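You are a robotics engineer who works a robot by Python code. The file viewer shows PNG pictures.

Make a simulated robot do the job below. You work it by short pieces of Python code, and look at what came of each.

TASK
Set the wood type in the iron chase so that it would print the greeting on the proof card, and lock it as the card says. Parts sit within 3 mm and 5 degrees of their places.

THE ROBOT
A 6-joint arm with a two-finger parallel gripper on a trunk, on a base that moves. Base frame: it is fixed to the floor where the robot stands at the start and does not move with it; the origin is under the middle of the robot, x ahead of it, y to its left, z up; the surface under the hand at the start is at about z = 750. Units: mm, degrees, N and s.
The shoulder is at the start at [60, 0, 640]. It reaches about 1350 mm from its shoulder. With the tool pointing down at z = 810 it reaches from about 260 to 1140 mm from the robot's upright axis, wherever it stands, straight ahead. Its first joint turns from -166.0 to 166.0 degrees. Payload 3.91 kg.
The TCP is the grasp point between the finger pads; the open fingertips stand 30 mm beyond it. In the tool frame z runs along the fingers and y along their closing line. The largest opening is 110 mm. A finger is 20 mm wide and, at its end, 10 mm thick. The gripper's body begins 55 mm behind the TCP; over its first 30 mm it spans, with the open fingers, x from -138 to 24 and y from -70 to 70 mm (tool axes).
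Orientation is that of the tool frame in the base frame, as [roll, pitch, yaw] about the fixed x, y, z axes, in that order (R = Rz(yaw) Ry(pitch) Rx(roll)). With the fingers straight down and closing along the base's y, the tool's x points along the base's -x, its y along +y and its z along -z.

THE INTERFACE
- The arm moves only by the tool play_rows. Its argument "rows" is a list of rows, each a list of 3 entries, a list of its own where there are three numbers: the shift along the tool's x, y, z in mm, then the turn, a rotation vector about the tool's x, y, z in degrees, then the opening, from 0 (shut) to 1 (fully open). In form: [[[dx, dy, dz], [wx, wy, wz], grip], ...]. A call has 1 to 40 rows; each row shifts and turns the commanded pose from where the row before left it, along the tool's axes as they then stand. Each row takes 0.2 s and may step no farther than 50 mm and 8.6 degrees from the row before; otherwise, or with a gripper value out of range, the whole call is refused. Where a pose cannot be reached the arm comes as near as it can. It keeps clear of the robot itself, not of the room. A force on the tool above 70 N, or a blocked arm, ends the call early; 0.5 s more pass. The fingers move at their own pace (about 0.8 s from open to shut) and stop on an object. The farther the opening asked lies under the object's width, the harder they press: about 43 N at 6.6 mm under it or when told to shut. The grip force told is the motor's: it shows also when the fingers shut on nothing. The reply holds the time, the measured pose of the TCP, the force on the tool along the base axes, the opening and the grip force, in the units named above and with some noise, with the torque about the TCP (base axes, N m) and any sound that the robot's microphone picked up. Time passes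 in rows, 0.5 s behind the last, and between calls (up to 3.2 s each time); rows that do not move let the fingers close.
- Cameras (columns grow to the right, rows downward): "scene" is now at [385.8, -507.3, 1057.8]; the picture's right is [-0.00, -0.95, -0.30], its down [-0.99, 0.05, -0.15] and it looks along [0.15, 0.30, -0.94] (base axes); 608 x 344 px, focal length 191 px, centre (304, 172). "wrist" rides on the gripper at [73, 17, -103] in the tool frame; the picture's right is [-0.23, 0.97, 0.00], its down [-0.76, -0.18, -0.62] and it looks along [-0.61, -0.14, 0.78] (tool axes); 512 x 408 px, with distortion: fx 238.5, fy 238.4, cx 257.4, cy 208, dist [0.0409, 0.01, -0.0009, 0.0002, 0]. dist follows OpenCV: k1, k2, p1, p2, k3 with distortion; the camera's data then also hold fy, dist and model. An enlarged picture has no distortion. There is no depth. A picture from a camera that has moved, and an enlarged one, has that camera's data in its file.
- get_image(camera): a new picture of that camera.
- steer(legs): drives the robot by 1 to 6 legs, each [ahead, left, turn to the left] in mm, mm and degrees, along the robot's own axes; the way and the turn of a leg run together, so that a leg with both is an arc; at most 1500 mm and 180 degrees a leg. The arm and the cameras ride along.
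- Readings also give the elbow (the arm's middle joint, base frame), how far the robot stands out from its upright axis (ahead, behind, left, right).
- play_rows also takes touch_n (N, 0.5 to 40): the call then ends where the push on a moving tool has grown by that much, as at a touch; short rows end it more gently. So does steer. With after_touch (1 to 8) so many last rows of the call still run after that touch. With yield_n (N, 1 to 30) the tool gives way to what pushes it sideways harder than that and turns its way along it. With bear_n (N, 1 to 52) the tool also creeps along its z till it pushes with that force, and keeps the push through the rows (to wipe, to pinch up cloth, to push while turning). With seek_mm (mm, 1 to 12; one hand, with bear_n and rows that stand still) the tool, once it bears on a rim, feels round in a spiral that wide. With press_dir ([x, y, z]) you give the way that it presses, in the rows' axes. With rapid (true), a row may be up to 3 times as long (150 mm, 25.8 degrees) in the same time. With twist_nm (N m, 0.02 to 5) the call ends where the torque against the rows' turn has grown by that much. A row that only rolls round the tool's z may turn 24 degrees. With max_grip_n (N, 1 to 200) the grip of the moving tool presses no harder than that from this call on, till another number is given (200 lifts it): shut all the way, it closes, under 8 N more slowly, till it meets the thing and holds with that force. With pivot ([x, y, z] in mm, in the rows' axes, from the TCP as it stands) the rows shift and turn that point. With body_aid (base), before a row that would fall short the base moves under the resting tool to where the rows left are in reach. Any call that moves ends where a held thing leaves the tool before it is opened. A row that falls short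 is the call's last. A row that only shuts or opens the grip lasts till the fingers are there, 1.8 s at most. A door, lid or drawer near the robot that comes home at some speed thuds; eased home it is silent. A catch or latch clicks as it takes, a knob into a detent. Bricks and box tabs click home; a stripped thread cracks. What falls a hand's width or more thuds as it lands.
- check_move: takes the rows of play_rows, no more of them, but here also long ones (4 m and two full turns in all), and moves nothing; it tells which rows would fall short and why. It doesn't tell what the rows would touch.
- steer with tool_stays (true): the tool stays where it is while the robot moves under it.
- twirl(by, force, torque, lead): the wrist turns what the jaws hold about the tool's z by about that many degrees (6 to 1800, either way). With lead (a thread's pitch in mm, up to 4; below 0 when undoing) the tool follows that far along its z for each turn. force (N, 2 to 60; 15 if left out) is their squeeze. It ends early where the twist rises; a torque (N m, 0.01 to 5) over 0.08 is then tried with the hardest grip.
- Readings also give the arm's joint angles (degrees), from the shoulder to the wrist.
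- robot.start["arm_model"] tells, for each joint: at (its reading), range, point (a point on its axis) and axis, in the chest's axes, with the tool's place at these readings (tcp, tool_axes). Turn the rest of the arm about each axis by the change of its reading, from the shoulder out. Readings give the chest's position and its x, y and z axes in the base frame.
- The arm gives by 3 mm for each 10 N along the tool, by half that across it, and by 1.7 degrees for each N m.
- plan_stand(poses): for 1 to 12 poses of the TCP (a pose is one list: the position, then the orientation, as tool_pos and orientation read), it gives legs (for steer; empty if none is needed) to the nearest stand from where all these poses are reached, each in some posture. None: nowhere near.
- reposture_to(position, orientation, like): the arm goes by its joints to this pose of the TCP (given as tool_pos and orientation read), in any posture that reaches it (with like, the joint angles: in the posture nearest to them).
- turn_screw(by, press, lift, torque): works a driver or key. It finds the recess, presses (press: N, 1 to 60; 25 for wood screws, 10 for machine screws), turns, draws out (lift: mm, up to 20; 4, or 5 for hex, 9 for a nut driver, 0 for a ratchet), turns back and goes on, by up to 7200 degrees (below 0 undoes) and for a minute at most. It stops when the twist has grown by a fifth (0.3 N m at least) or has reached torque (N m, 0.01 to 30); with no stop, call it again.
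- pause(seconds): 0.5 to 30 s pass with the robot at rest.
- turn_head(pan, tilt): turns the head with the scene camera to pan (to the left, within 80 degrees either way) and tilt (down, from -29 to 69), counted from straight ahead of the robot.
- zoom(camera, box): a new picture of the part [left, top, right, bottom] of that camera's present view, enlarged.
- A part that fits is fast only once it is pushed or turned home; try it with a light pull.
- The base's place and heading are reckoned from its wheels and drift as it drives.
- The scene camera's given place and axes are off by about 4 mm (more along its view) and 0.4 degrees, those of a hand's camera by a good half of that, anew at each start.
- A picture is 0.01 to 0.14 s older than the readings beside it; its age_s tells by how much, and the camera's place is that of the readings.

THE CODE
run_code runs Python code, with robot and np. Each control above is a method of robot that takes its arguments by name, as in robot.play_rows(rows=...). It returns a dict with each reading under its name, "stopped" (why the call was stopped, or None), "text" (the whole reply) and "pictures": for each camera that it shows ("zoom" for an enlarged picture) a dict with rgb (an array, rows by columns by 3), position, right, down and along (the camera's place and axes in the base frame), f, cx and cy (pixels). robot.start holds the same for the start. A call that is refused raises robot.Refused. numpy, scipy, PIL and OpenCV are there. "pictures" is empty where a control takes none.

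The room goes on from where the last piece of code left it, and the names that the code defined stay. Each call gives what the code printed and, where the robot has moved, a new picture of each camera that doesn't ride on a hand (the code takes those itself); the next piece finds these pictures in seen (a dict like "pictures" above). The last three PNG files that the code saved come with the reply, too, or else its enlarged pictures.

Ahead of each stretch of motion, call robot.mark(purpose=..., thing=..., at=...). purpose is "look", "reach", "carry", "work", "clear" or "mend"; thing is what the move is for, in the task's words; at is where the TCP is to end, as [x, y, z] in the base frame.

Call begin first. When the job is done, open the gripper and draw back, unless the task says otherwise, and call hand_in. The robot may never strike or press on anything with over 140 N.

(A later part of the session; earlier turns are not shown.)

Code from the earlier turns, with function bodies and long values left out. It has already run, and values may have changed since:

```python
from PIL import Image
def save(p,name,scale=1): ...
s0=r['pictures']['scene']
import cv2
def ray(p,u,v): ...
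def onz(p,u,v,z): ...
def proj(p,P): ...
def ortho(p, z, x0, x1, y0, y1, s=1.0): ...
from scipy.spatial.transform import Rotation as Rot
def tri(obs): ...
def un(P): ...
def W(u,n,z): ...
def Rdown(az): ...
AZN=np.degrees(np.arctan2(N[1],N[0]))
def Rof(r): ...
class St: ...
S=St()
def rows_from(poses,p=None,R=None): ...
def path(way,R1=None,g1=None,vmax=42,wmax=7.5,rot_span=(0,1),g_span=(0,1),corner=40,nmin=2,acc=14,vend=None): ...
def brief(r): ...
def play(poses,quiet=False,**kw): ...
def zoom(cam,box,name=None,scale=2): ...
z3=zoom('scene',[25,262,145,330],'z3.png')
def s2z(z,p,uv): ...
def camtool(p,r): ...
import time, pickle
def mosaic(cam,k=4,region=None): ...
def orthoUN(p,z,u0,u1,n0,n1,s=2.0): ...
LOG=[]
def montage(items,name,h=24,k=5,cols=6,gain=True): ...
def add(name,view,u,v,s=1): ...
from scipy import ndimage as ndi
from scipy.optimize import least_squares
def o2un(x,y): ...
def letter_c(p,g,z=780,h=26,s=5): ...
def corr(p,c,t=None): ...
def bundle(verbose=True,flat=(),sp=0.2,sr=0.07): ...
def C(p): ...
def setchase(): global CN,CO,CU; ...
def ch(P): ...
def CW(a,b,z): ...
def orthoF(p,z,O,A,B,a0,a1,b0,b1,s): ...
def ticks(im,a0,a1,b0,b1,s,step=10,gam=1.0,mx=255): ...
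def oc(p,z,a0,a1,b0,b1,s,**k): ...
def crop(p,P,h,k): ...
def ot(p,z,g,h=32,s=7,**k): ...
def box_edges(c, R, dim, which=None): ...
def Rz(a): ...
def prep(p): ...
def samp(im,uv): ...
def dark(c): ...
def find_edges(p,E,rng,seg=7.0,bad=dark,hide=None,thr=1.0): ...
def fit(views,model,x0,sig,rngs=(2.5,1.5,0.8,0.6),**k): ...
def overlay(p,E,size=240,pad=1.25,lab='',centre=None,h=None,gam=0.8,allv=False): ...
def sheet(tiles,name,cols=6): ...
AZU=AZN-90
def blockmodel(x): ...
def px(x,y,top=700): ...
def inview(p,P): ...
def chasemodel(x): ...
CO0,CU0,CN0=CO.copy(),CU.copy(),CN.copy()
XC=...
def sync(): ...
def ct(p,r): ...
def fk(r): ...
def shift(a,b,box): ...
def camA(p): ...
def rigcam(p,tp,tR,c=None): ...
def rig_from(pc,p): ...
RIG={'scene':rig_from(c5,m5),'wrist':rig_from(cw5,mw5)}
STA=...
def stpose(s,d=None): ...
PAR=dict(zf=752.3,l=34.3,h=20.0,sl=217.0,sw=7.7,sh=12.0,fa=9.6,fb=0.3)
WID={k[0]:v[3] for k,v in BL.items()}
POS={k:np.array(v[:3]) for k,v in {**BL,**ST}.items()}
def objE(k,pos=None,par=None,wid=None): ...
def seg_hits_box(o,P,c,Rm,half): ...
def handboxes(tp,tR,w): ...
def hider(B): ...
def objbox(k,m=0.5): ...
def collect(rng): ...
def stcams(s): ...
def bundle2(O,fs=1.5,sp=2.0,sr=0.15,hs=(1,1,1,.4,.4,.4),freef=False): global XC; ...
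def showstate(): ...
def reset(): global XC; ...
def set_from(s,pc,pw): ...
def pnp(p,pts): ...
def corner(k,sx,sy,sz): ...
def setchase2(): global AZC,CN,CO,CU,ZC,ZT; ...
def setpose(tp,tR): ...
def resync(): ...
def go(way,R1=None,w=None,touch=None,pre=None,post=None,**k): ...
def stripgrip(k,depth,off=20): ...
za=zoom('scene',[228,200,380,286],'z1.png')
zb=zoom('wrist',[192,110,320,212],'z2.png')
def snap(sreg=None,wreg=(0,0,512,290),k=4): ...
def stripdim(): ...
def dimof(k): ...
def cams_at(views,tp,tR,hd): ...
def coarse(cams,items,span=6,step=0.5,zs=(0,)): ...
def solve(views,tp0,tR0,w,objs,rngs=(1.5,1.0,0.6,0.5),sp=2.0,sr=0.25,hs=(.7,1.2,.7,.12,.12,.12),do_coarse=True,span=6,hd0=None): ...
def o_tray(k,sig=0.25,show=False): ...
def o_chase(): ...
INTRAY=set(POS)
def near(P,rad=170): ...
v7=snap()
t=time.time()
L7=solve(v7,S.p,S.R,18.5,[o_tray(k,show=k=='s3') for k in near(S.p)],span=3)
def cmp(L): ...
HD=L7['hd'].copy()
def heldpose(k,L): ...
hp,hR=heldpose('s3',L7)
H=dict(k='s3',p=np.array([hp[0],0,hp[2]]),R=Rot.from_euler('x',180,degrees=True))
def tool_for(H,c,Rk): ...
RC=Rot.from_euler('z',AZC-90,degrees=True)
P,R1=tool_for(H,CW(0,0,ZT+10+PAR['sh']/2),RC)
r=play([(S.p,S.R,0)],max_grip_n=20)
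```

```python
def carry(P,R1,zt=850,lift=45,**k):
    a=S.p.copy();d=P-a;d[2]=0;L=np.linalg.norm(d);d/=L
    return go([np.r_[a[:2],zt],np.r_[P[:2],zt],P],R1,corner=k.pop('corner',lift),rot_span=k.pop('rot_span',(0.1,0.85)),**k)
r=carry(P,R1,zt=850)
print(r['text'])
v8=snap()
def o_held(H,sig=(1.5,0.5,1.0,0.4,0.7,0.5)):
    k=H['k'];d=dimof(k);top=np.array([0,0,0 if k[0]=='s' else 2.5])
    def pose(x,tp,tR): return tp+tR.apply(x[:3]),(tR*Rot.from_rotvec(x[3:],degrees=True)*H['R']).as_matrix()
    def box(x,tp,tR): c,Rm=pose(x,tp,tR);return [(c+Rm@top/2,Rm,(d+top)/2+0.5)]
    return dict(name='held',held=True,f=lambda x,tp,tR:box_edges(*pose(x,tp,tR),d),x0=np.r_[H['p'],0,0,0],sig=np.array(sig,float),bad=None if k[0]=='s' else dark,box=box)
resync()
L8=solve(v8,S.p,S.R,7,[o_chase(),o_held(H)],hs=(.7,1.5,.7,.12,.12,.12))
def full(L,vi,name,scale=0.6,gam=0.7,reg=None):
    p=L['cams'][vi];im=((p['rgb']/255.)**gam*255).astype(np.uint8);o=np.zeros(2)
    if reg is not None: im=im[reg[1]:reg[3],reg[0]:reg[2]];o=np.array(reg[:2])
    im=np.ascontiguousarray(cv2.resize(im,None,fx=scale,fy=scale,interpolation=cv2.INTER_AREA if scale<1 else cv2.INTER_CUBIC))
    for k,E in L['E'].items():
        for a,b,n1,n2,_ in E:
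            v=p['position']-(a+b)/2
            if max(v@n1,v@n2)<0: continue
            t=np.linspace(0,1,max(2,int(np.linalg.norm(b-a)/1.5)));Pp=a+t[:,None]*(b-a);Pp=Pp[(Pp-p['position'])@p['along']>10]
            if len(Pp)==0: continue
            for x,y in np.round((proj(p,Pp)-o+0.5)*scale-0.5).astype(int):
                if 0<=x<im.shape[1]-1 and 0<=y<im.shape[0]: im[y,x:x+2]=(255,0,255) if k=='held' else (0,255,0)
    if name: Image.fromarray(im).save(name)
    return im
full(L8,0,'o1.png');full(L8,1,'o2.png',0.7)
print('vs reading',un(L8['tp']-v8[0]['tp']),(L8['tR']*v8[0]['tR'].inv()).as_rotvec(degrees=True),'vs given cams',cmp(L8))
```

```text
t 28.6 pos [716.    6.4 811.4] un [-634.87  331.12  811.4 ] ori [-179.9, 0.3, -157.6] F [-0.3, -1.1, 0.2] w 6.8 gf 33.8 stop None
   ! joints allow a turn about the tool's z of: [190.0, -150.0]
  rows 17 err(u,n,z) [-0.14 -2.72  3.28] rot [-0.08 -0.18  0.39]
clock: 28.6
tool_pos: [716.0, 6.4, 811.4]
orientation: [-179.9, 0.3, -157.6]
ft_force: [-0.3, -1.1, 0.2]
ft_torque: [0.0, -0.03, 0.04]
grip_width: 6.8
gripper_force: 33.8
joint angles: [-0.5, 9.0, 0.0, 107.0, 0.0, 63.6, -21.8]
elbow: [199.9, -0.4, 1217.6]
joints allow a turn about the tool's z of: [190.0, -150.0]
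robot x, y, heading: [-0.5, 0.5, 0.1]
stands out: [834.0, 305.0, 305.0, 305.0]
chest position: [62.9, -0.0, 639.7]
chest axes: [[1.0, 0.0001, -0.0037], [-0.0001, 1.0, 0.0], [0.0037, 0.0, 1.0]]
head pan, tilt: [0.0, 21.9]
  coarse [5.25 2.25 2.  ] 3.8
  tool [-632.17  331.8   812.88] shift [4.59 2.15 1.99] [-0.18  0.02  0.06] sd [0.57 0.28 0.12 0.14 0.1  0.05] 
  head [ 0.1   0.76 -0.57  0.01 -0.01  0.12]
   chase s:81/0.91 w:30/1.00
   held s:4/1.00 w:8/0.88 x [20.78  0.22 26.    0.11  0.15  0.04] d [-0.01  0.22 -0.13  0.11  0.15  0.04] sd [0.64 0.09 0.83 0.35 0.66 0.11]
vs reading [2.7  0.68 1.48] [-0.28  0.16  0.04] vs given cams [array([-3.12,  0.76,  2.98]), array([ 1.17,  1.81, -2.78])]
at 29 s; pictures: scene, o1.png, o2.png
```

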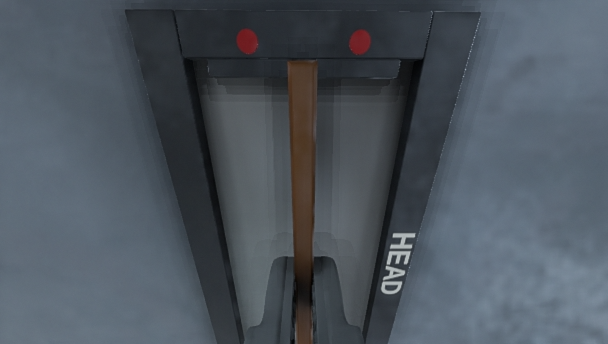

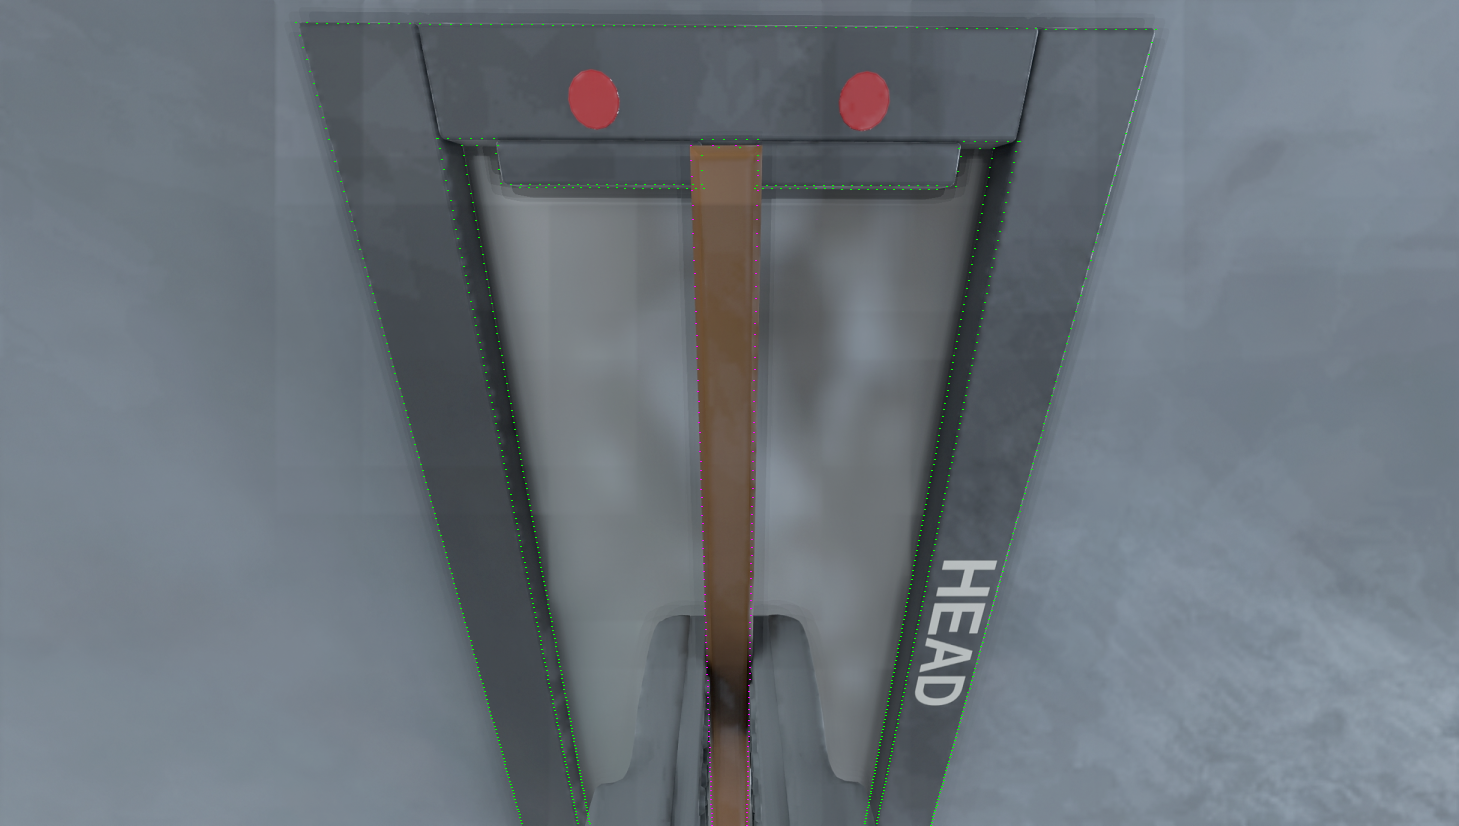

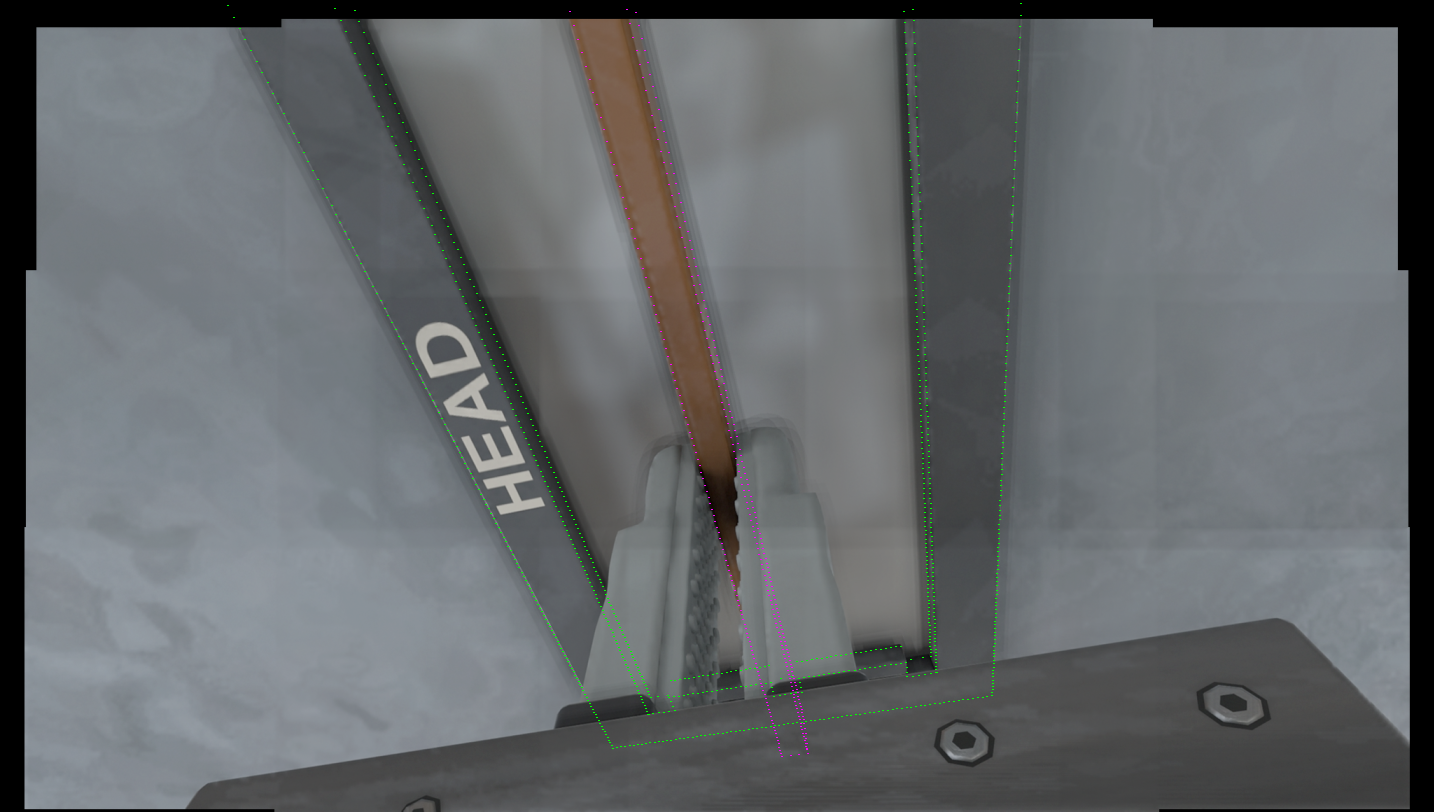

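```python
moves=[(np.array(robot.start['tool_pos']),Rof(robot.start),W(480,290,1090),Rdown(AZN),dict(tool_pos=[-286.8,-481.4,1090.1],orientation=[-179.8,0.1,118.2])),
(W(480,290,1090),Rdown(AZN),W(-200,510,1020),Rdown(AZN),dict(tool_pos=[413.6,-353.7,1020.3],orientation=[179.9,-0.1,117.9])),
(np.array([413.6,-353.7,1020.3]),Rdown(AZN),W(-585,295,890),Rdown(AZN-5),dict(tool_pos=[657.5,16,890.5],orientation=[-179.8,0,113.0]))]+[(l['p0'],l['R0'],l['p1'],l['R1'],l['r']) for l in LOG]
vis=[None,stpose(STA['4']),stpose(STA['5']),stpose(STA['6']),(L7['tp'],L7['tR']),(L8['tp'],L8['tR'])]
for R00 in (Rof(robot.start),Rdown(0)):
    cp=np.array(robot.start['tool_pos'],float);cR=R00
    for (p0,R0,p1,R1_,rr),vv in zip(moves,vis):
        cp=cp+cR.apply(R0.inv().apply(p1-p0));cR=cR*R0.inv()*R1_
        print(un(cp),'read-cmd',un(np.array(rr['tool_pos'])-cp),(Rof(rr)*cR.inv()).as_rotvec(degrees=True),*(['vis-cmd',un(vv[0]-cp),(vv[1]*cR.inv()).as_rotvec(degrees=True)] if vv else []))
    print()
full(L8,0,'o1.png',1.4,reg=(700,120,1740,420),gam=0.5)
Image.fromarray(full(L8,1,None,2.5,reg=(850,850,1420,1050),gam=0.5)).save('o2.png')
```

```text
[ 480.  290. 1090.] read-cmd [-0.48 -0.07  0.1 ] [-0.18  0.13  0.14]
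[-200.  510. 1020.] read-cmd [ 1.37 -3.33  0.3 ] [ 0.14 -0.04 -0.16] vis-cmd [-0.25 -3.65 -1.1 ] [ 0.24 -0.14 -0.07]
[-586.37  298.33  889.7 ] read-cmd [-1.39 -3.2   0.8 ] [-0.08  0.18 -0.06] vis-cmd [ 0.77 -1.58  1.99] [-0.27  0.18 -0.02]
[-149.69  412.46  847.72] read-cmd [-2.22  0.3   0.28] [-0.16  0.13  0.29] vis-cmd [-2.42 -1.14  0.49] [-0.14  0.1   0.19]
[-150.08  412.12  787.92] read-cmd [-1.09 -0.1  -1.02] [0.14 0.03 0.05] vis-cmd [-2.98 -1.57 -1.54] [0.03 0.17 0.03]
[-633.63  334.17  810.12] read-cmd [-1.24 -3.04  1.28] [ 0.05 -0.15  0.44] vis-cmd [ 1.46 -2.36  2.75] [-0.23  0.01  0.48]

[ 480.53  290.8  1090.  ] read-cmd [-1.01 -0.87  0.1 ] [-0.18  0.13  0.04]
[-199.85  509.61 1020.  ] read-cmd [ 1.22 -2.94  0.3 ] [ 0.14 -0.04 -0.26] vis-cmd [-0.39 -3.27 -1.1 ] [ 0.24 -0.14 -0.17]
[-585.85  297.27  889.7 ] read-cmd [-1.9  -2.14  0.8 ] [-0.08  0.18 -0.16] vis-cmd [ 0.25 -0.52  1.99] [-0.27  0.18 -0.12]
[-149.38  412.17  847.72] read-cmd [-2.54  0.59  0.28] [-0.16  0.13  0.19] vis-cmd [-2.74 -0.84  0.49] [-0.14  0.1   0.09]
[-149.77  411.82  787.92] read-cmd [-1.4   0.2  -1.02] [ 0.14  0.03 -0.05] vis-cmd [-3.29 -1.27 -1.54] [ 0.03  0.17 -0.07]
[-633.18  333.02  810.12] read-cmd [-1.69 -1.9   1.28] [ 0.05 -0.15  0.34] vis-cmd [ 1.01 -1.22  2.75] [-0.23  0.01  0.38]
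at 29 s; pictures: o1.png, o2.png
```

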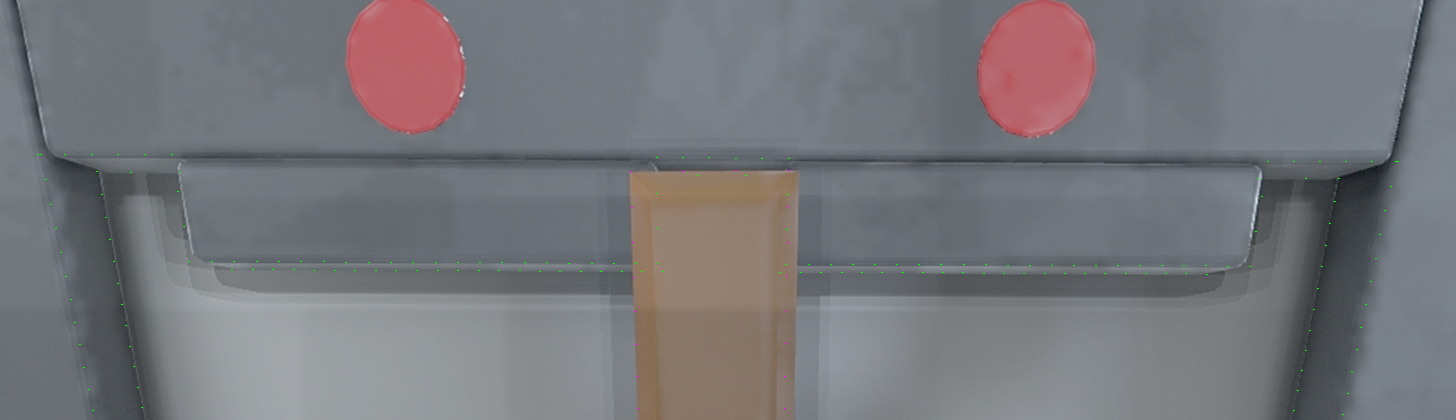

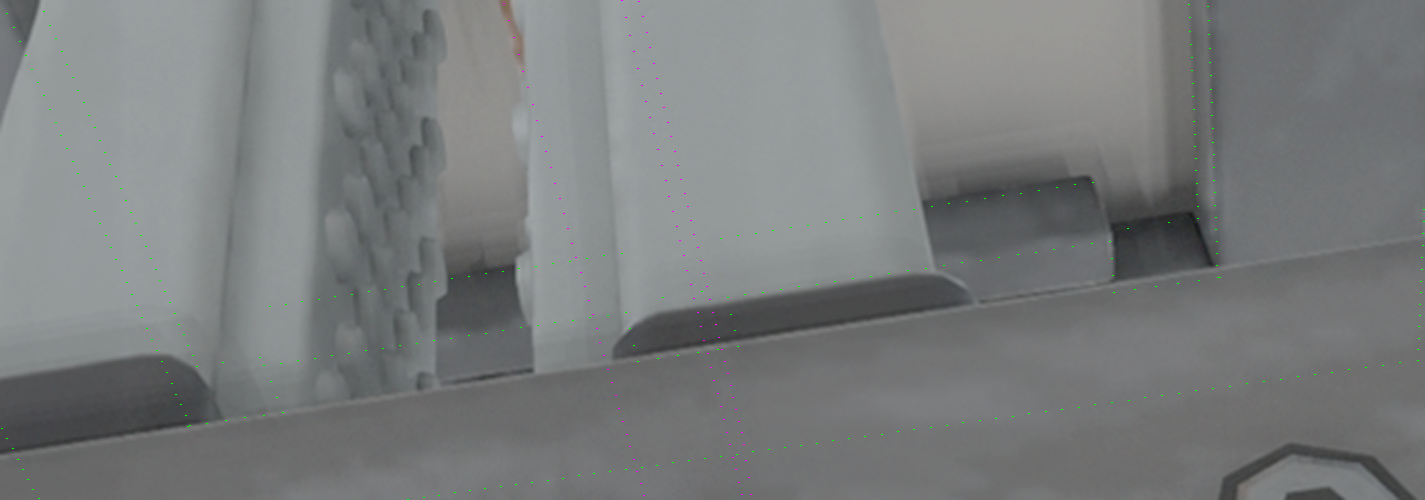

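```python
import inspect
def find_edges(p,E,rng,seg=7.0,bad=dark,hide=None,thr=1.0,nmax=24):
    im=prep(p);out=[];Hh,Ww=im.shape[:2]
    for i,(a,b,n1,n2,kind) in enumerate(E):
        v=p['position']-(a+b)/2;v/=np.linalg.norm(v)
        if max(v@n1,v@n2)<0.0: continue
        L=np.linalg.norm(b-a);ns=int(np.clip(round(L/seg),1,nmax));m0=min(0.12,1.5/L)
        T=m0+(1-2*m0)*(np.arange(ns)[:,None]+np.linspace(0.05,0.95,12))/ns
        PP=a+T[...,None]*(b-a);flat=PP.reshape(-1,3)
        hid=((flat-p['position'])@p['along']<10)
        if hide is not None: hid|=hide(p,flat)
        hid=hid.reshape(ns,12).any(1)
        for s in range(ns):
            if hid[s]: continue
            t=T[s];P=PP[s];uv=proj(p,P);d=uv[-1]-uv[0]
            if np.linalg.norm(d)<3 or uv.min()<0 or uv[:,0].max()>Ww or uv[:,1].max()>Hh: continue
            d/=np.linalg.norm(d);n=np.array([-d[1],d[0]])
            mmpx=((P.mean(0)-p['position'])@p['along'])/p['f']; r=max(2.0,rng/mmpx)
            o=np.arange(-r-2,r+2.01,0.5)
            prof=samp(im,uv[:,None,:]+o[None,:,None]*n)
            ok=(prof.sum(-1)>3)
            if bad is not None: ok&=~bad(prof)
            ok=ndi.binary_erosion(ok,np.ones((1,9)),border_value=1)
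            g=(prof[:,2:]-prof[:,:-2]);w=ok[:,1:-1].astype(float)
            cnt=w.sum(0);gm=(g*w[...,None]).sum(0)/np.maximum(cnt,1)[:,None];m=np.linalg.norm(gm,axis=-1)*(cnt>=5);oo=o[1:-1]
            sc=m*np.exp(-0.5*(oo/(r*0.9))**2);sc[np.abs(oo)>r]=0
            j=int(np.argmax(sc))
            if m[j]<thr or j==0 or j==len(m)-1 or m[j-1]>m[j] or m[j+1]>m[j] or m[j-1]==0 or m[j+1]==0: continue
            den=m[j-1]-2*m[j]+m[j+1];off=oo[j]+(0.25*(m[j-1]-m[j+1])/den if den<0 else 0)
            out.append((i,t.mean(),proj(p,a+t.mean()*(b-a))[0]+off*n,n,min(1,m[j]/5)**0.5,mmpx))
    return out
# finger and body outline, measured in the wrist picture
cw=L8['cams'][1];cs=L8['cams'][0]
def intool(p,L,u,v,ax,val):
    d=L['tR'].inv().apply(ray(p,u,v));o=L['tR'].inv().apply(p['position']-L['tp']);return o+d*(val-o[ax])/d[ax]
print('scene outline at x=-9.6',[intool(cs,L8,u/.6,v/.6,0,-9.6).round(1) for u,v in[(775,616),(800,621),(807,635),(818,700),(830,770),(860,783),(668,619),(654,635),(630,770)]])
print('wrist outline at x=+9.6',[intool(cw,L8,u/.7,v/.7,0,9.6).round(1) for u,v in[(742,431),(770,427),(785,438),(793,490),(815,493),(825,545),(852,672),(680,445),(655,455),(647,475),(644,520),(618,532)]])
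print('body edge',[intool(cw,L8,u/.7,v/.7,2,-55).round(1) for u,v in[(400,752),(1000,658)]])
def handboxes(tp,tR,w):
    Rm=tR.as_matrix();B=[]
    for s in(-1,1):
        B.append((tp+Rm@[0,s*(w/2+5.5),10],Rm,np.array([10.3,5.8,20.5])));B.append((tp+Rm@[0,s*(w/2+8),-27],Rm,np.array([12,8.3,29.])))
    B.append((tp+Rm@[0,0,-85],Rm,np.array([25,90,31.])))
    return B
PAR['sw']=8.0
L8=solve(v8,L8['tp'],L8['tR'],7,[o_chase(),o_held(H)],hs=(.7,1.5,.7,.12,.12,.12),do_coarse=False,rngs=(0.8,0.5,0.4))
def heldworld(L,H):
    x=L['X']['held'];return L['tp']+L['tR'].apply(x[:3]),L['tR']*Rot.from_rotvec(x[3:],degrees=True)*H['R']
def report(L,H):
    c,Rk=heldworld(L,H);d=dimof(H['k']);e=(RC.inv()*Rk).as_rotvec(degrees=True)
    print('  centre',ch(c),'rot',e,'bottom corners',[ch(c+Rk.apply(d/2*[sx,sy,-1])).round(2).tolist() for sx in(-1,1) for sy in(-1,1)])
report(L8,H);print(XC)
full(L8,0,'o1.png',1.4,reg=(700,120,1740,420),gam=0.5);
```

```text
scene outline at x=-9.6 [array([-9.6, -8.9, 29. ]), array([ -9.6, -13.5,  27.8]), array([ -9.6, -14.3,  24.6]), array([ -9.6, -14.1,  12.1]), array([ -9.6, -13.9,   2. ]), array([ -9.6, -17.6,   0.4]), array([-9.6, 11.6, 28.5]), array([-9.6, 13.7, 24.8]), array([-9.6, 13.7,  2.2])]
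wrist outline at x=+9.6 [array([ 9.6,  5.6, 30.7]), array([ 9.6, 11.6, 29.8]), array([ 9.6, 14.3, 23.5]), array([ 9.6, 14.2,  3.3]), array([ 9.6, 17.9,  0.9]), array([  9.6,  17.8, -14.6]), array([  9.6,  17.9, -41.7]), array([ 9.6, -7.9, 30.4]), array([  9.6, -13.3,  28.2]), array([  9.6, -14.3,  20. ]), array([  9.6, -13.3,   3.1]), array([  9.6, -18. ,   0.8])]
body edge [array([ 22.5, -30.9, -55. ]), array([ 22.7,  31.1, -55. ])]
  tool [-631.81  331.64  812.76] shift [ 0.36 -0.16 -0.12] [-0.07 -0.09 -0.03] sd [0.57 0.26 0.08 0.11 0.08 0.03] 
  head [-0.3   0.74 -0.62 -0.05 -0.03  0.09]
   chase s:128/0.97 w:68/0.99
   held s:17/1.00 w:15/0.93 x [20.42  0.01 26.53  0.   -0.2   0.05] d [-0.36  0.01  0.4   0.   -0.2   0.05] sd [0.62 0.08 0.56 0.33 0.44 0.07]
  centre [  4.45   0.1  786.19] rot [0.4  0.31 0.37] bottom corners [[-103.7, -4.56, 780.57], [-103.76, 3.44, 780.62], [112.59, -3.16, 779.42], [112.54, 4.84, 779.47]]
[  1.83   2.44   0.07 765.3    7.33 246.57 129.09 216.98  94.24   6.6   33.52  42.72]
at 29 s; pictures: o1.png
```

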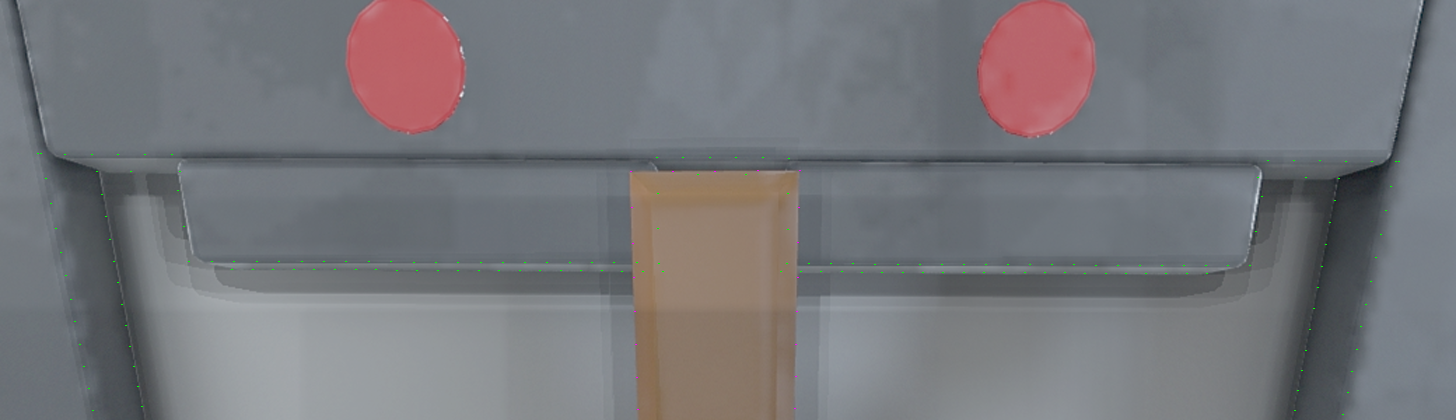

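```python
S.p,S.R=cp,cR   # commanded chain
def setoff(L): S.off=(L['tp']-S.p,L['tR']*S.R.inv())
def true(): return S.p+S.off[0],S.off[1]*S.R
def go(way,R1=None,w=None,touch=None,pre=None,post=None,off=None,**k):
    """way and R1 are true poses in the map; off = expected (true - commanded) at the goal"""
    kw={a:k.pop(a) for a in list(k) if a in('max_grip_n','after_touch','yield_n','bear_n','quiet')}
    if touch: kw['touch_n']=touch
    p0,R0,g0=S.p.copy(),S.R,S.g;r0=S.last;o0=S.off;o1=off or S.off
    n=len(way);way=[np.asarray(q)-(o0[0] if (i==0 and n>1) else o1[0]) for i,q in enumerate(way)]
    if R1 is not None:
        R1=o1[1].inv()*R1
        tw=k.pop('turn',None)
        if tw is not None:
            rv=(R1*S.R.inv()).as_rotvec(degrees=True);a=np.linalg.norm(rv)
            if rv[2]*tw<0 and a>90: rv=rv/a*(a-360)
            S._fin=R1;R1=(rv,)
    if pre is not None: S.g=pre/110
    ps=path(way,R1,None if w is None else w/110,**k);S.g=g0
    if pre is not None: ps=[(p0,R0,pre/110)]+ps
    if post is not None: ps=ps+[ps[-1],(ps[-1][0],ps[-1][1],post/110)]
    r=play(ps,quiet=True,**{a:b for a,b in kw.items() if a!='quiet'});S.off=o1
    if r['stopped']:
        dp=np.array(r0['tool_pos'])-p0;dR=Rof(r0)*R0.inv()
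        S.p=np.array(r['tool_pos'])-dp;S.R=dR.inv()*Rof(r)
    else: brief(r)
    LOG.append(dict(p0=p0,R0=R0,p1=S.p.copy(),R1=S.R,aim=ps[-1][0],r0=r0,r=r,n=len(ps)))
    print('  rows',len(ps),'read-cmd',un(np.array(r['tool_pos'])-S.p),(Rof(r)*S.R.inv()).as_rotvec(degrees=True),'short of aim',un(S.p-ps[-1][0]))
    return r
def brief(r):
    print('t',r['clock'],'un',un(r['tool_pos']),'F',un(r['ft_force']).round(1),'T',un(r['ft_torque']),'w',r['grip_width'],'gf',r['gripper_force'],'j7',r['joint angles'][-1],'stop',r['stopped'])
    known=('clock','tool_pos','orientation','ft_force','ft_torque','grip_width','gripper_force','joint angles','elbow','robot x','stands out','chest','head pan','joints allow')
    for l in r['text'].split('\n'):
        if not l.startswith(known): print('   !',l)
def updH(L,H):
    x=L['X']['held'];H['p']=x[:3].copy();H['R']=Rot.from_rotvec(x[3:],degrees=True)*H['R'];L['X']['held']=np.r_[x[:3],0,0,0]
setoff(L8);updH(L8,H);HD=L8['hd'].copy()
P,R1=tool_for(H,CW(0,0,ZT+2+PAR['sh']/2),RC)
r=go([P],R1,nmin=4)
def look(objs,w=None,sreg=None,wreg=(0,0,512,290),k=4,**kw):
    global HD
    v=snap(sreg,wreg,k);tp,tR=true();w=S.last['grip_width'] if w is None else w
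    L=solve(v,tp,tR,w,objs,**kw);L['cmd']=(S.p.copy(),S.R);L['r']=S.last
    print('  vis-cmd',un(L['tp']-S.p),(L['tR']*S.R.inv()).as_rotvec(degrees=True),'vis-read',un(L['tp']-v[0]['tp']),(L['tR']*v[0]['tR'].inv()).as_rotvec(degrees=True),'cams',cmp(L))
    return L
L9=look([o_chase(),o_held(H,(.5,.2,.5,.2,.3,.1))],span=3,rngs=(1,0.6,0.4));report(L9,H)
full(L9,0,'o1.png',1.4,reg=(700,60,1740,420),gam=0.5);
```

```text
t 29.7 un [-637.56  332.45  799.9 ] F [-0.9 -0.1 -0.5] T [-0.   -0.02  0.01] w 6.8 gf 33.8 j7 -21.5 stop None
  rows 4 read-cmd [ 0.16 -1.28  2.6 ] [0.09 0.29 0.11] short of aim [0. 0. 0.]
  coarse [-0.   1.5  1. ] 3.2
  tool [-636.47  333.78  800.93] shift [-0.12  1.44  1.  ] [ 0.08  0.18 -0.17] sd [0.38 0.19 0.08 0.11 0.08 0.03] 
  head [-0.38  0.67  0.04 -0.11 -0.16 -0.03]
   chase s:132/0.97 w:58/1.00
   held s:14/1.00 w:15/0.93 x [20.45  0.03 26.69  0.01  0.06 -0.03] d [ 0.02  0.02  0.16  0.01  0.06 -0.03] sd [0.4  0.06 0.38 0.19 0.26 0.05]
  vis-cmd [1.25 0.06 3.63] [-0.22  0.11  0.18] vis-read [1.09 1.34 1.03] [-0.31 -0.18  0.08] cams [array([-3.01,  1.08,  2.97]), array([ 2.52,  1.84, -1.91])]
  centre [ -0.18   1.27 774.36] rot [-0.13 -0.2  -0.14] bottom corners [[-108.32, -2.48, 767.83], [-108.3, 5.52, 767.81], [107.98, -3.0, 768.57], [108.0, 5.0, 768.55]]
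at 30 s; pictures: scene, o1.png
```

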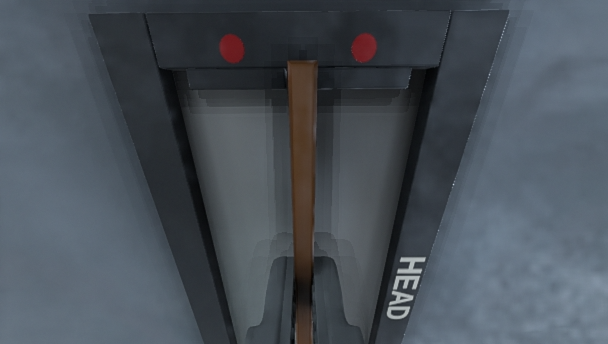

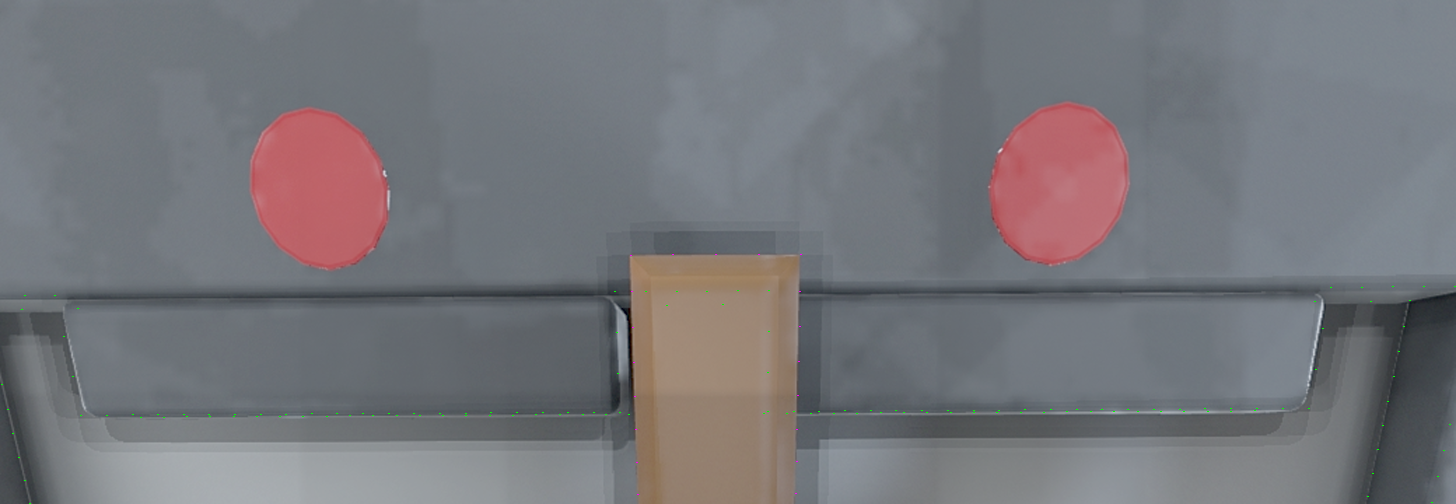

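```python
setoff(L9);updH(L9,H);HD=L9['hd'].copy()
P,R1=tool_for(H,CW(0,0,ZT+1.5+PAR['sh']/2),RC);P2,_=tool_for(H,CW(0,0,ZC-1.5+PAR['sh']/2),RC)
def lin(pts,R1,ns,w=None):
    """true poses; ns rows per leg; the turn is done in the first leg"""
    ps=[];a=S.p.copy();Q=S.off[1].inv()*R1 if R1 is not None else S.R;rv=(Q*S.R.inv()).as_rotvec()
    for j,(q,n) in enumerate(zip(pts,ns)):
        b=np.asarray(q)-S.off[0]
        for i in range(1,n+1): ps.append((a+(b-a)*i/n,Rot.from_rotvec(rv*(i/n if j==0 else 1))*S.R,S.g if w is None else w/110))
        a=b
    return ps
def run(ps,**kw):
    p0,R0,r0=S.p.copy(),S.R,S.last
    r=play(ps,quiet=True,**kw)
    if r['stopped']:
        dp=np.array(r0['tool_pos'])-p0;dR=Rof(r0)*R0.inv()
        S.p=np.array(r['tool_pos'])-dp;S.R=dR.inv()*Rof(r)
    else: brief(r)
    LOG.append(dict(p0=p0,R0=R0,p1=S.p.copy(),R1=S.R,aim=ps[-1][0],r0=r0,r=r,n=len(ps)))
    print('  rows',len(ps),'read-cmd',un(np.array(r['tool_pos'])-S.p),(Rof(r)*S.R.inv()).as_rotvec(degrees=True),'short of aim',un(S.p-ps[-1][0]))
    return r
r=run(lin([P,P2],R1,[2,6]),touch_n=5)
L10=look([o_chase(),o_held(H,(.5,.2,1.,.3,.8,.2))],span=3,rngs=(1,0.6,0.4));report(L10,H)
full(L10,0,'o1.png',1.4,reg=(700,60,1740,420),gam=0.5);
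```

```text
t 32.0 un [-638.07  331.7   788.4 ] F [-0.5  0.7  1.5] T [ 0.   -0.01 -0.02] w 6.8 gf 34.1 j7 -21.1 stop stopped in row 8: the force on the tool changed by as much as was asked; the commanded pose now lies on the row's line, as far along as the tool got
   ! stopped in row 8: the force on the tool changed by as much as was asked; the commanded pose now lies on the row's line, as far along as the tool got
  rows 8 read-cmd [ 0.16 -1.28  2.6 ] [0.09 0.29 0.11] short of aim [-0.64  0.66  0.15]
  coarse [-1.5  -0.75  1.  ] 3.1
  tool [-637.81  332.01  790.43] shift [-0.83 -1.02  1.  ] [ 0.03 -0.14  0.09] sd [0.38 0.18 0.08 0.11 0.08 0.04] 
  head [-0.39  0.69 -0.06 -0.08 -0.21 -0.09]
   chase s:93/0.97 w:57/1.00
   held s:16/1.00 w:21/1.00 x [20.4   0.01 26.56  0.11  0.13 -0.04] d [-0.04 -0.02 -0.14  0.11  0.13 -0.04] sd [0.4  0.07 0.51 0.24 0.45 0.06]
  vis-cmd [ 0.42 -0.97  4.64] [-0.19 -0.03  0.27] vis-read [0.26 0.32 2.03] [-0.28 -0.32  0.17] cams [array([-4.3 ,  1.21,  3.23]), array([-0.82,  2.04, -2.83])]
  centre [ -1.62  -0.36 763.81] rot [ 0.5   0.21 -0.11] bottom corners [[-109.8, -4.11, 758.01], [-109.79, 3.89, 758.08], [106.5, -4.51, 757.21], [106.52, 3.49, 757.28]]
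at 32 s; pictures: scene, o1.png
```

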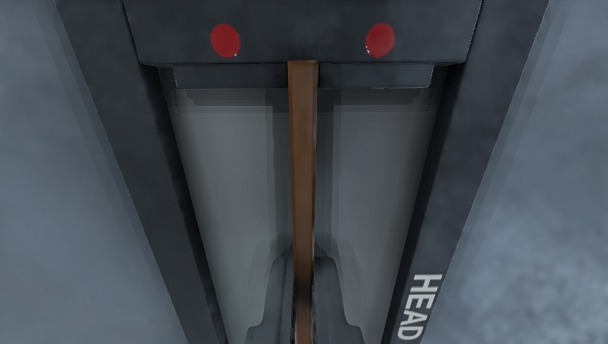

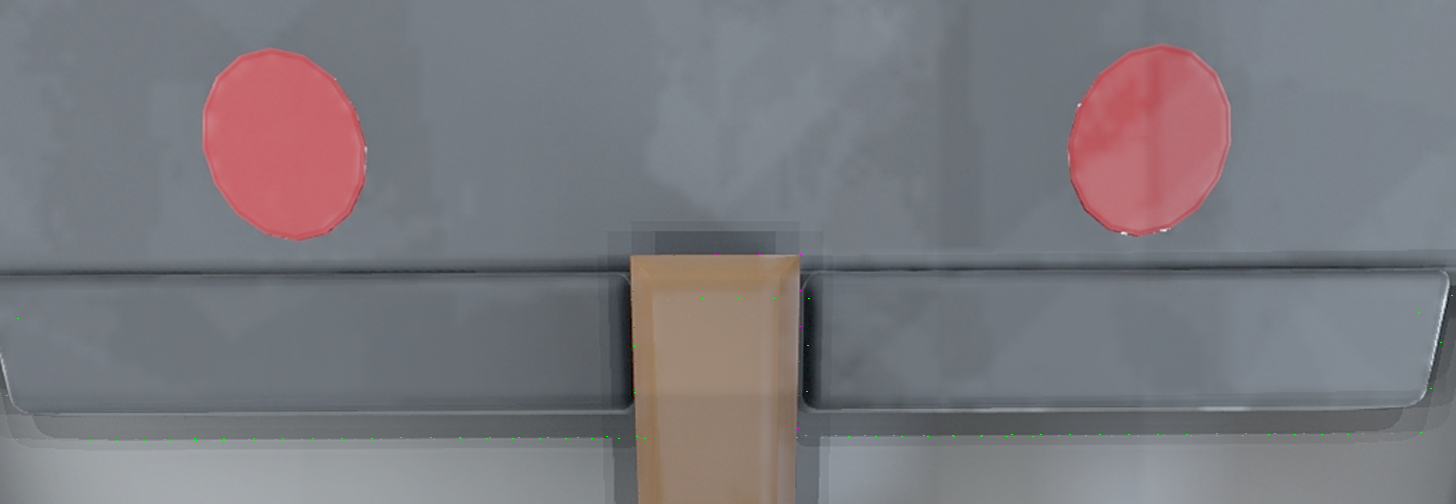

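```python
def afterstop(r,ps,p0,R0):
    import re
    m=re.search(r'row (\d+)',r['stopped']);i=int(m.group(1))-1 if m else len(ps)-1
    q=np.array(r['tool_pos']);pts=[p0]+[p[0] for p in ps];best=None
    if 'row\'s line' in r['stopped']:
        a,b=pts[i],pts[i+1];d=b-a;L=np.linalg.norm(d)
        S.p=a+d/L*((q-a)@d/L) if L>1e-6 else a.copy();S.R=ps[i][1];S.g=ps[i][2]
    else: S.p=q;S.R=Rof(r)
def run(ps,**kw):
    p0,R0,r0=S.p.copy(),S.R,S.last
    r=play(ps,quiet=True,**kw)
    if r['stopped']: afterstop(r,ps,p0,R0)
    else: brief(r)
    LOG.append(dict(p0=p0,R0=R0,p1=S.p.copy(),R1=S.R,aim=ps[-1][0],r0=r0,r=r,n=len(ps)))
    print('  rows',len(ps),'read-cmd',un(np.array(r['tool_pos'])-S.p),(Rof(r)*S.R.inv()).as_rotvec(degrees=True),'short of aim',un(S.p-ps[-1][0]))
    return r
def go(way,R1=None,w=None,pre=None,post=None,off=None,turn=None,kw={},**k):
    p0,R0,g0=S.p.copy(),S.R,S.g;o0=S.off;o1=off or S.off
    n=len(way);way=[np.asarray(q)-(o0[0] if (i==0 and n>1) else o1[0]) for i,q in enumerate(way)]
    if R1 is not None:
        R1=o1[1].inv()*R1
        if turn is not None:
            rv=(R1*S.R.inv()).as_rotvec(degrees=True);a=np.linalg.norm(rv)
            if rv[2]*turn<0 and a>60: R1=(rv/a*(a-360),)
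    if pre is not None: S.g=pre/110
    ps=path(way,R1,None if w is None else w/110,**k);S.g=g0
    if pre is not None: ps=[(p0,R0,pre/110)]+ps
    if post is not None: ps=ps+[ps[-1],(ps[-1][0],ps[-1][1],post/110)]
    r=run(ps,**kw);S.off=o1;return r
def transit(P,R1,zt=850,corner=45,**k):
    a=true()[0];k.setdefault('rot_span',(0.1,0.85))
    return go([np.r_[a[:2],zt],np.r_[P[:2],zt],P],R1,corner=corner,**k)
l=LOG[-1];S.p=np.r_[l['aim'][:2],788.4];S.R=Rot.from_rotvec([0,0,0])*(R1 if False else S.R);S.R=S.off[1].inv()*R1
S.off=(L10['tp']-S.p,S.off[1]);print(un(S.off[0]))
INTRAY.discard('s3')
OFFT=(W(-3,-1,-0.5),Rot.from_rotvec([-0.05,0.1,0.05],degrees=True))
P,R1=stripgrip('s2',5.5)
robot.mark(purpose='clear',thing='first brown strip',at=list(true()[0]+[0,0,40]))
r=run([(S.p,S.R,16/110)])
robot.mark(purpose='reach',thing='second brown strip',at=list(P))
r=transit(P+[0,0,22],R1,w=18,off=OFFT)
L11=look([o_tray(k,show=k=='s2') for k in near(S.p)]);full(L11,0,'o1.png');
```

```text
[-0.22 -0.31  2.03]
t 32.9 un [-638.48  331.35  788.7 ] F [ 0.2 -0.8  0. ] T [-0.02  0.03  0.01] w 16.1 gf 0.0 j7 -21.1 stop None
   ! mean force: [0.39, 0.44, 0.37]
  rows 1 read-cmd [-0.89 -0.97  0.3 ] [-0.18 -0.03 -0.13] short of aim [0. 0. 0.]
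t 36.7 un [-166.    466.27  816.8 ] F [ 0.5 -0.1 -0.3] T [-0.02  0.   -0.03] w 16.8 gf 0.1 j7 -74.8 stop None
  rows 17 read-cmd [-2.36 -1.25  3.39] [ 0.04 -0.08  0.11] short of aim [0. 0. 0.]
  coarse [ 0.75 -2.25  2.  ] 4.6
  tool [-165.87  464.33  815.63] shift [ 0.77 -2.18  2.72] [ 0.18 -0.22 -0.06] sd [0.16 0.14 0.12 0.05 0.08 0.05] 
  head [-0.62  0.97  0.32 -0.17  0.02  0.04]
   B s:26/0.92 w:24/1.00
   A2 s:13/1.00 w:8/1.00
   Y2 s:19/1.00 w:23/1.00
   R s:20/1.00 w:25/1.00
   s1 s:26/1.00 w:10/1.00
   s2 s:35/1.00 w:31/1.00 x [-146.62  466.18   -1.15] d [ 0.02  0.05 -0.03] sd [0.16 0.12 0.05]
  vis-cmd [-2.23 -3.18  2.22] [ 0.13 -0.12 -0.01] vis-read [ 0.13 -1.94 -1.17] [ 0.09 -0.04 -0.13] cams [array([-6.54, -1.38,  0.26]), array([-1.23,  0.13, -4.41])]
at 37 s; pictures: scene, o1.png
```

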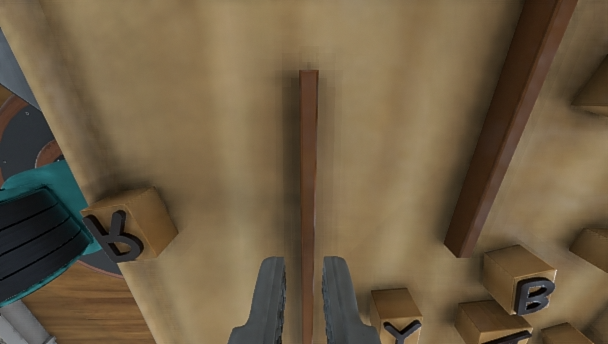

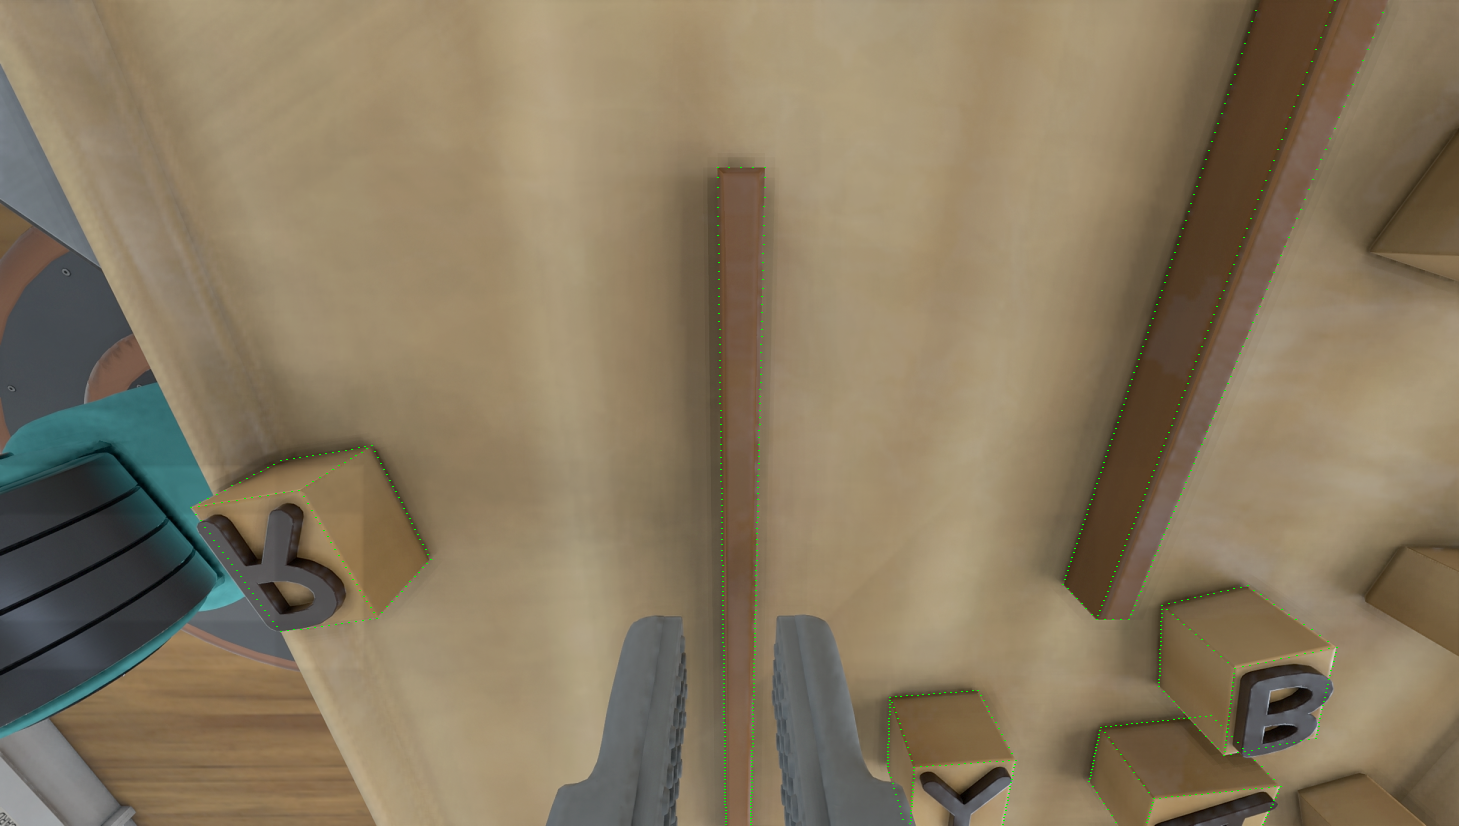

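```python
def adopt(L):
    global HD,LREF
    setoff(L);HD=L['hd'].copy();LREF=L
def quick():
    """true tool pose from the change of the head camera's reported pose since the last fit"""
    p=robot.get_image(camera='scene')['pictures']['scene'];v=LREF['views'][0]
    dR=camA(p)*camA(v).inv();tp=p['position']+dR.apply(LREF['tp']-v['position']);tR=dR*LREF['tR']
    print('  quick',un(tp),'vs expected',un(tp-true()[0]),(tR*true()[1].inv()).as_rotvec(degrees=True));return tp,tR
adopt(L11);POS['s2']=L11['X']['s2']
P,R1=stripgrip('s2',5.5)
r=go([P],R1,nmin=4)
tp,tR=quick();print('depth',PAR['zf']+PAR['sh']+30-tp[2])
```

```text
t 38.6 un [-166.19  467.62  790.  ] F [ 0.9  0.2 -0.7] T [ 0.    0.   -0.02] w 16.8 gf 0.0 j7 -74.6 stop None
  rows 4 read-cmd [-1.8  -2.15  1.32] [ 0.22 -0.3   0.08] short of aim [0. 0. 0.]
  quick [-167.86  466.08  789.17] vs expected [-1.24 -0.5  -1.73] [ 0.15 -0.2  -0.04]
depth 7.2348472662311
at 39 s; pictures: scene
```

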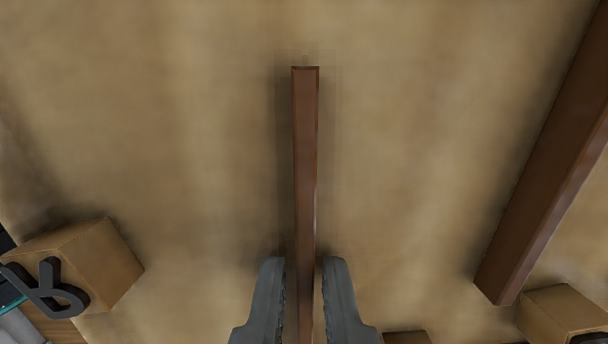

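```python
S.off=(tp-S.p,tR*S.R.inv())
BW=XC[8]/2-4.35   # centre line of an outer strip
robot.mark(purpose='carry',thing='second brown strip',at=list(CW(-21,BW,ZC+PAR['sh']-5.5+30)))
q=S.p+[0,0,1.0];r=run([(q,S.R,S.g),(q,S.R,0)])
tp,tR=quick();S.off=(tp-S.p,tR*S.R.inv())
def grabbed(k,tp,tR,pos=None):
    x=POS[k] if pos is None else pos;d=dimof(k);c=W(x[0],x[1],PAR['zf']+d[2]/2);Rk=Rot.from_euler('z',AZU+x[2],degrees=True)
    hp=tR.inv().apply(c-tp);hR=tR.inv()*Rk;e=hR.as_euler('xyz',degrees=True);print('  in hand',hp,e)
    return dict(k=k,p=np.array([hp[0],0,hp[2]]),R=Rot.from_euler('xyz',[180,0,np.round(e[2]/90)*90],degrees=True))
H=grabbed('s2',tp,tR);INTRAY.discard('s2')
OFFC=(W(1.2,-1.0,3.0),Rot.from_rotvec([-0.2,0.05,0.25],degrees=True))
P,R1=tool_for(H,CW(0,BW,ZT+8+PAR['sh']/2),RC)
r=transit(P,R1,off=OFFC)
INCH={'s3':np.array([0,0,0.])}
def o_ch(k,sig=(0.5,0.4,0.1),show=True):
    d=dimof(k);top=np.array([0,0,0 if k[0]=='s' else 2.5])
    return dict(name=k,f=lambda x,tp,tR:box_edges(CW(x[0],x[1],ZC+d[2]/2),Rz(AZC-90+x[2]),d),x0=INCH[k].copy(),sig=np.array(sig,float),bad=None if k[0]=='s' else dark,show=show,
      box=lambda x,tp,tR:[(CW(x[0],x[1],ZC+(d+top)[2]/2),Rz(AZC-90+x[2]),(d+top)/2+0.4)])
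def chaseboxes():
    Rm=Rz(AZC-90);Lo,Wo,Li,Wi,tw,tl,pit=XC[5:];zc=(ZT+ZC)/2;h=XC[4]/2;m=0.35
    B=[(CW(0,s*(Wo+Wi)/4,zc),Rm,np.array([Lo/2,(Wo-Wi)/4,h])-m) for s in(-1,1)]+[(CW(s*(Lo+Li)/4,0,zc),Rm,np.array([(Lo-Li)/4,Wo/2,h])-m) for s in(-1,1)]
    return B+[(CW(s*(Li-tw)/2,t*pit/2,zc),Rm,np.array([tw/2,tl/2,h])-m) for s in(-1,1) for t in(-1,1)]
def o_chase(): return dict(name='chase',f=lambda x,tp,tR:chasemodel(XC),x0=np.zeros(0),sig=np.zeros(0),bad=None,thr=0.5,box=lambda x,tp,tR:chaseboxes(),selfhide=True)
L12=look([o_chase(),o_ch('s3'),o_held(H)]);report(L12,H);full(L12,0,'o1.png');
```

```text
t 39.5 un [-167.72  468.78  792.3 ] F [ 0.3 -0.4 -0.7] T [-0.02  0.03  0.01] w 7.1 gf 16.6 j7 -74.6 stop None
  rows 2 read-cmd [-3.33 -0.99  2.62] [ 0.31 -0.03 -0.02] short of aim [0. 0. 0.]
  quick [-167.75  466.96  790.86] vs expected [0.11 0.88 0.68] [0.13 0.13 0.01]
  in hand [21.24  0.23 30.55] [-179.79    0.19   -0.04]
t 43.6 un [-634.26  374.99  808.7 ] F [0.4 0.5 0.1] T [-0.01  0.   -0.05] w 6.7 gf 36.6 j7 -24.8 stop None
  rows 16 read-cmd [-0.51 -0.96  1.68] [-0.03 -0.1   0.26] short of aim [0. 0. 0.]
  coarse [-0.    0.75  1.  ] 3.6
  tool [-632.61  375.6   809.58] shift [-0.06  0.65 -0.44] [ 0.38 -0.12 -0.01] sd [0.25 0.16 0.17 0.11 0.09 0.04] 
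  head [-0.    1.09  0.19 -0.15  0.01 -0.05]
   chase s:96/0.98 w:43/0.93
   s3 s:38/0.92 w:42/1.00 x [-0.14 -0.06 -0.06] d [-0.14 -0.06 -0.06] sd [0.11 0.07 0.04]
   held s:18/1.00 w:20/1.00 x [21.56  0.06 30.47  0.16  0.03 -0.1 ] d [ 0.32  0.06 -0.08  0.16  0.03 -0.1 ] sd [0.27 0.07 0.55 0.28 0.44 0.06]
  vis-cmd [ 1.14 -0.35  2.56] [ 0.18 -0.07  0.24] vis-read [1.65 0.61 0.88] [ 0.21  0.03 -0.02] cams [array([-3.03,  1.41,  2.8 ]), array([ 2.  ,  2.  , -2.47])]
  centre [  0.06  43.18 779.01] rot [-0.15  0.22  0.09] bottom corners [[-108.11, 38.99, 773.28], [-108.12, 46.99, 773.26], [108.19, 39.34, 772.43], [108.18, 47.34, 772.41]]
at 44 s; pictures: scene, o1.png
```

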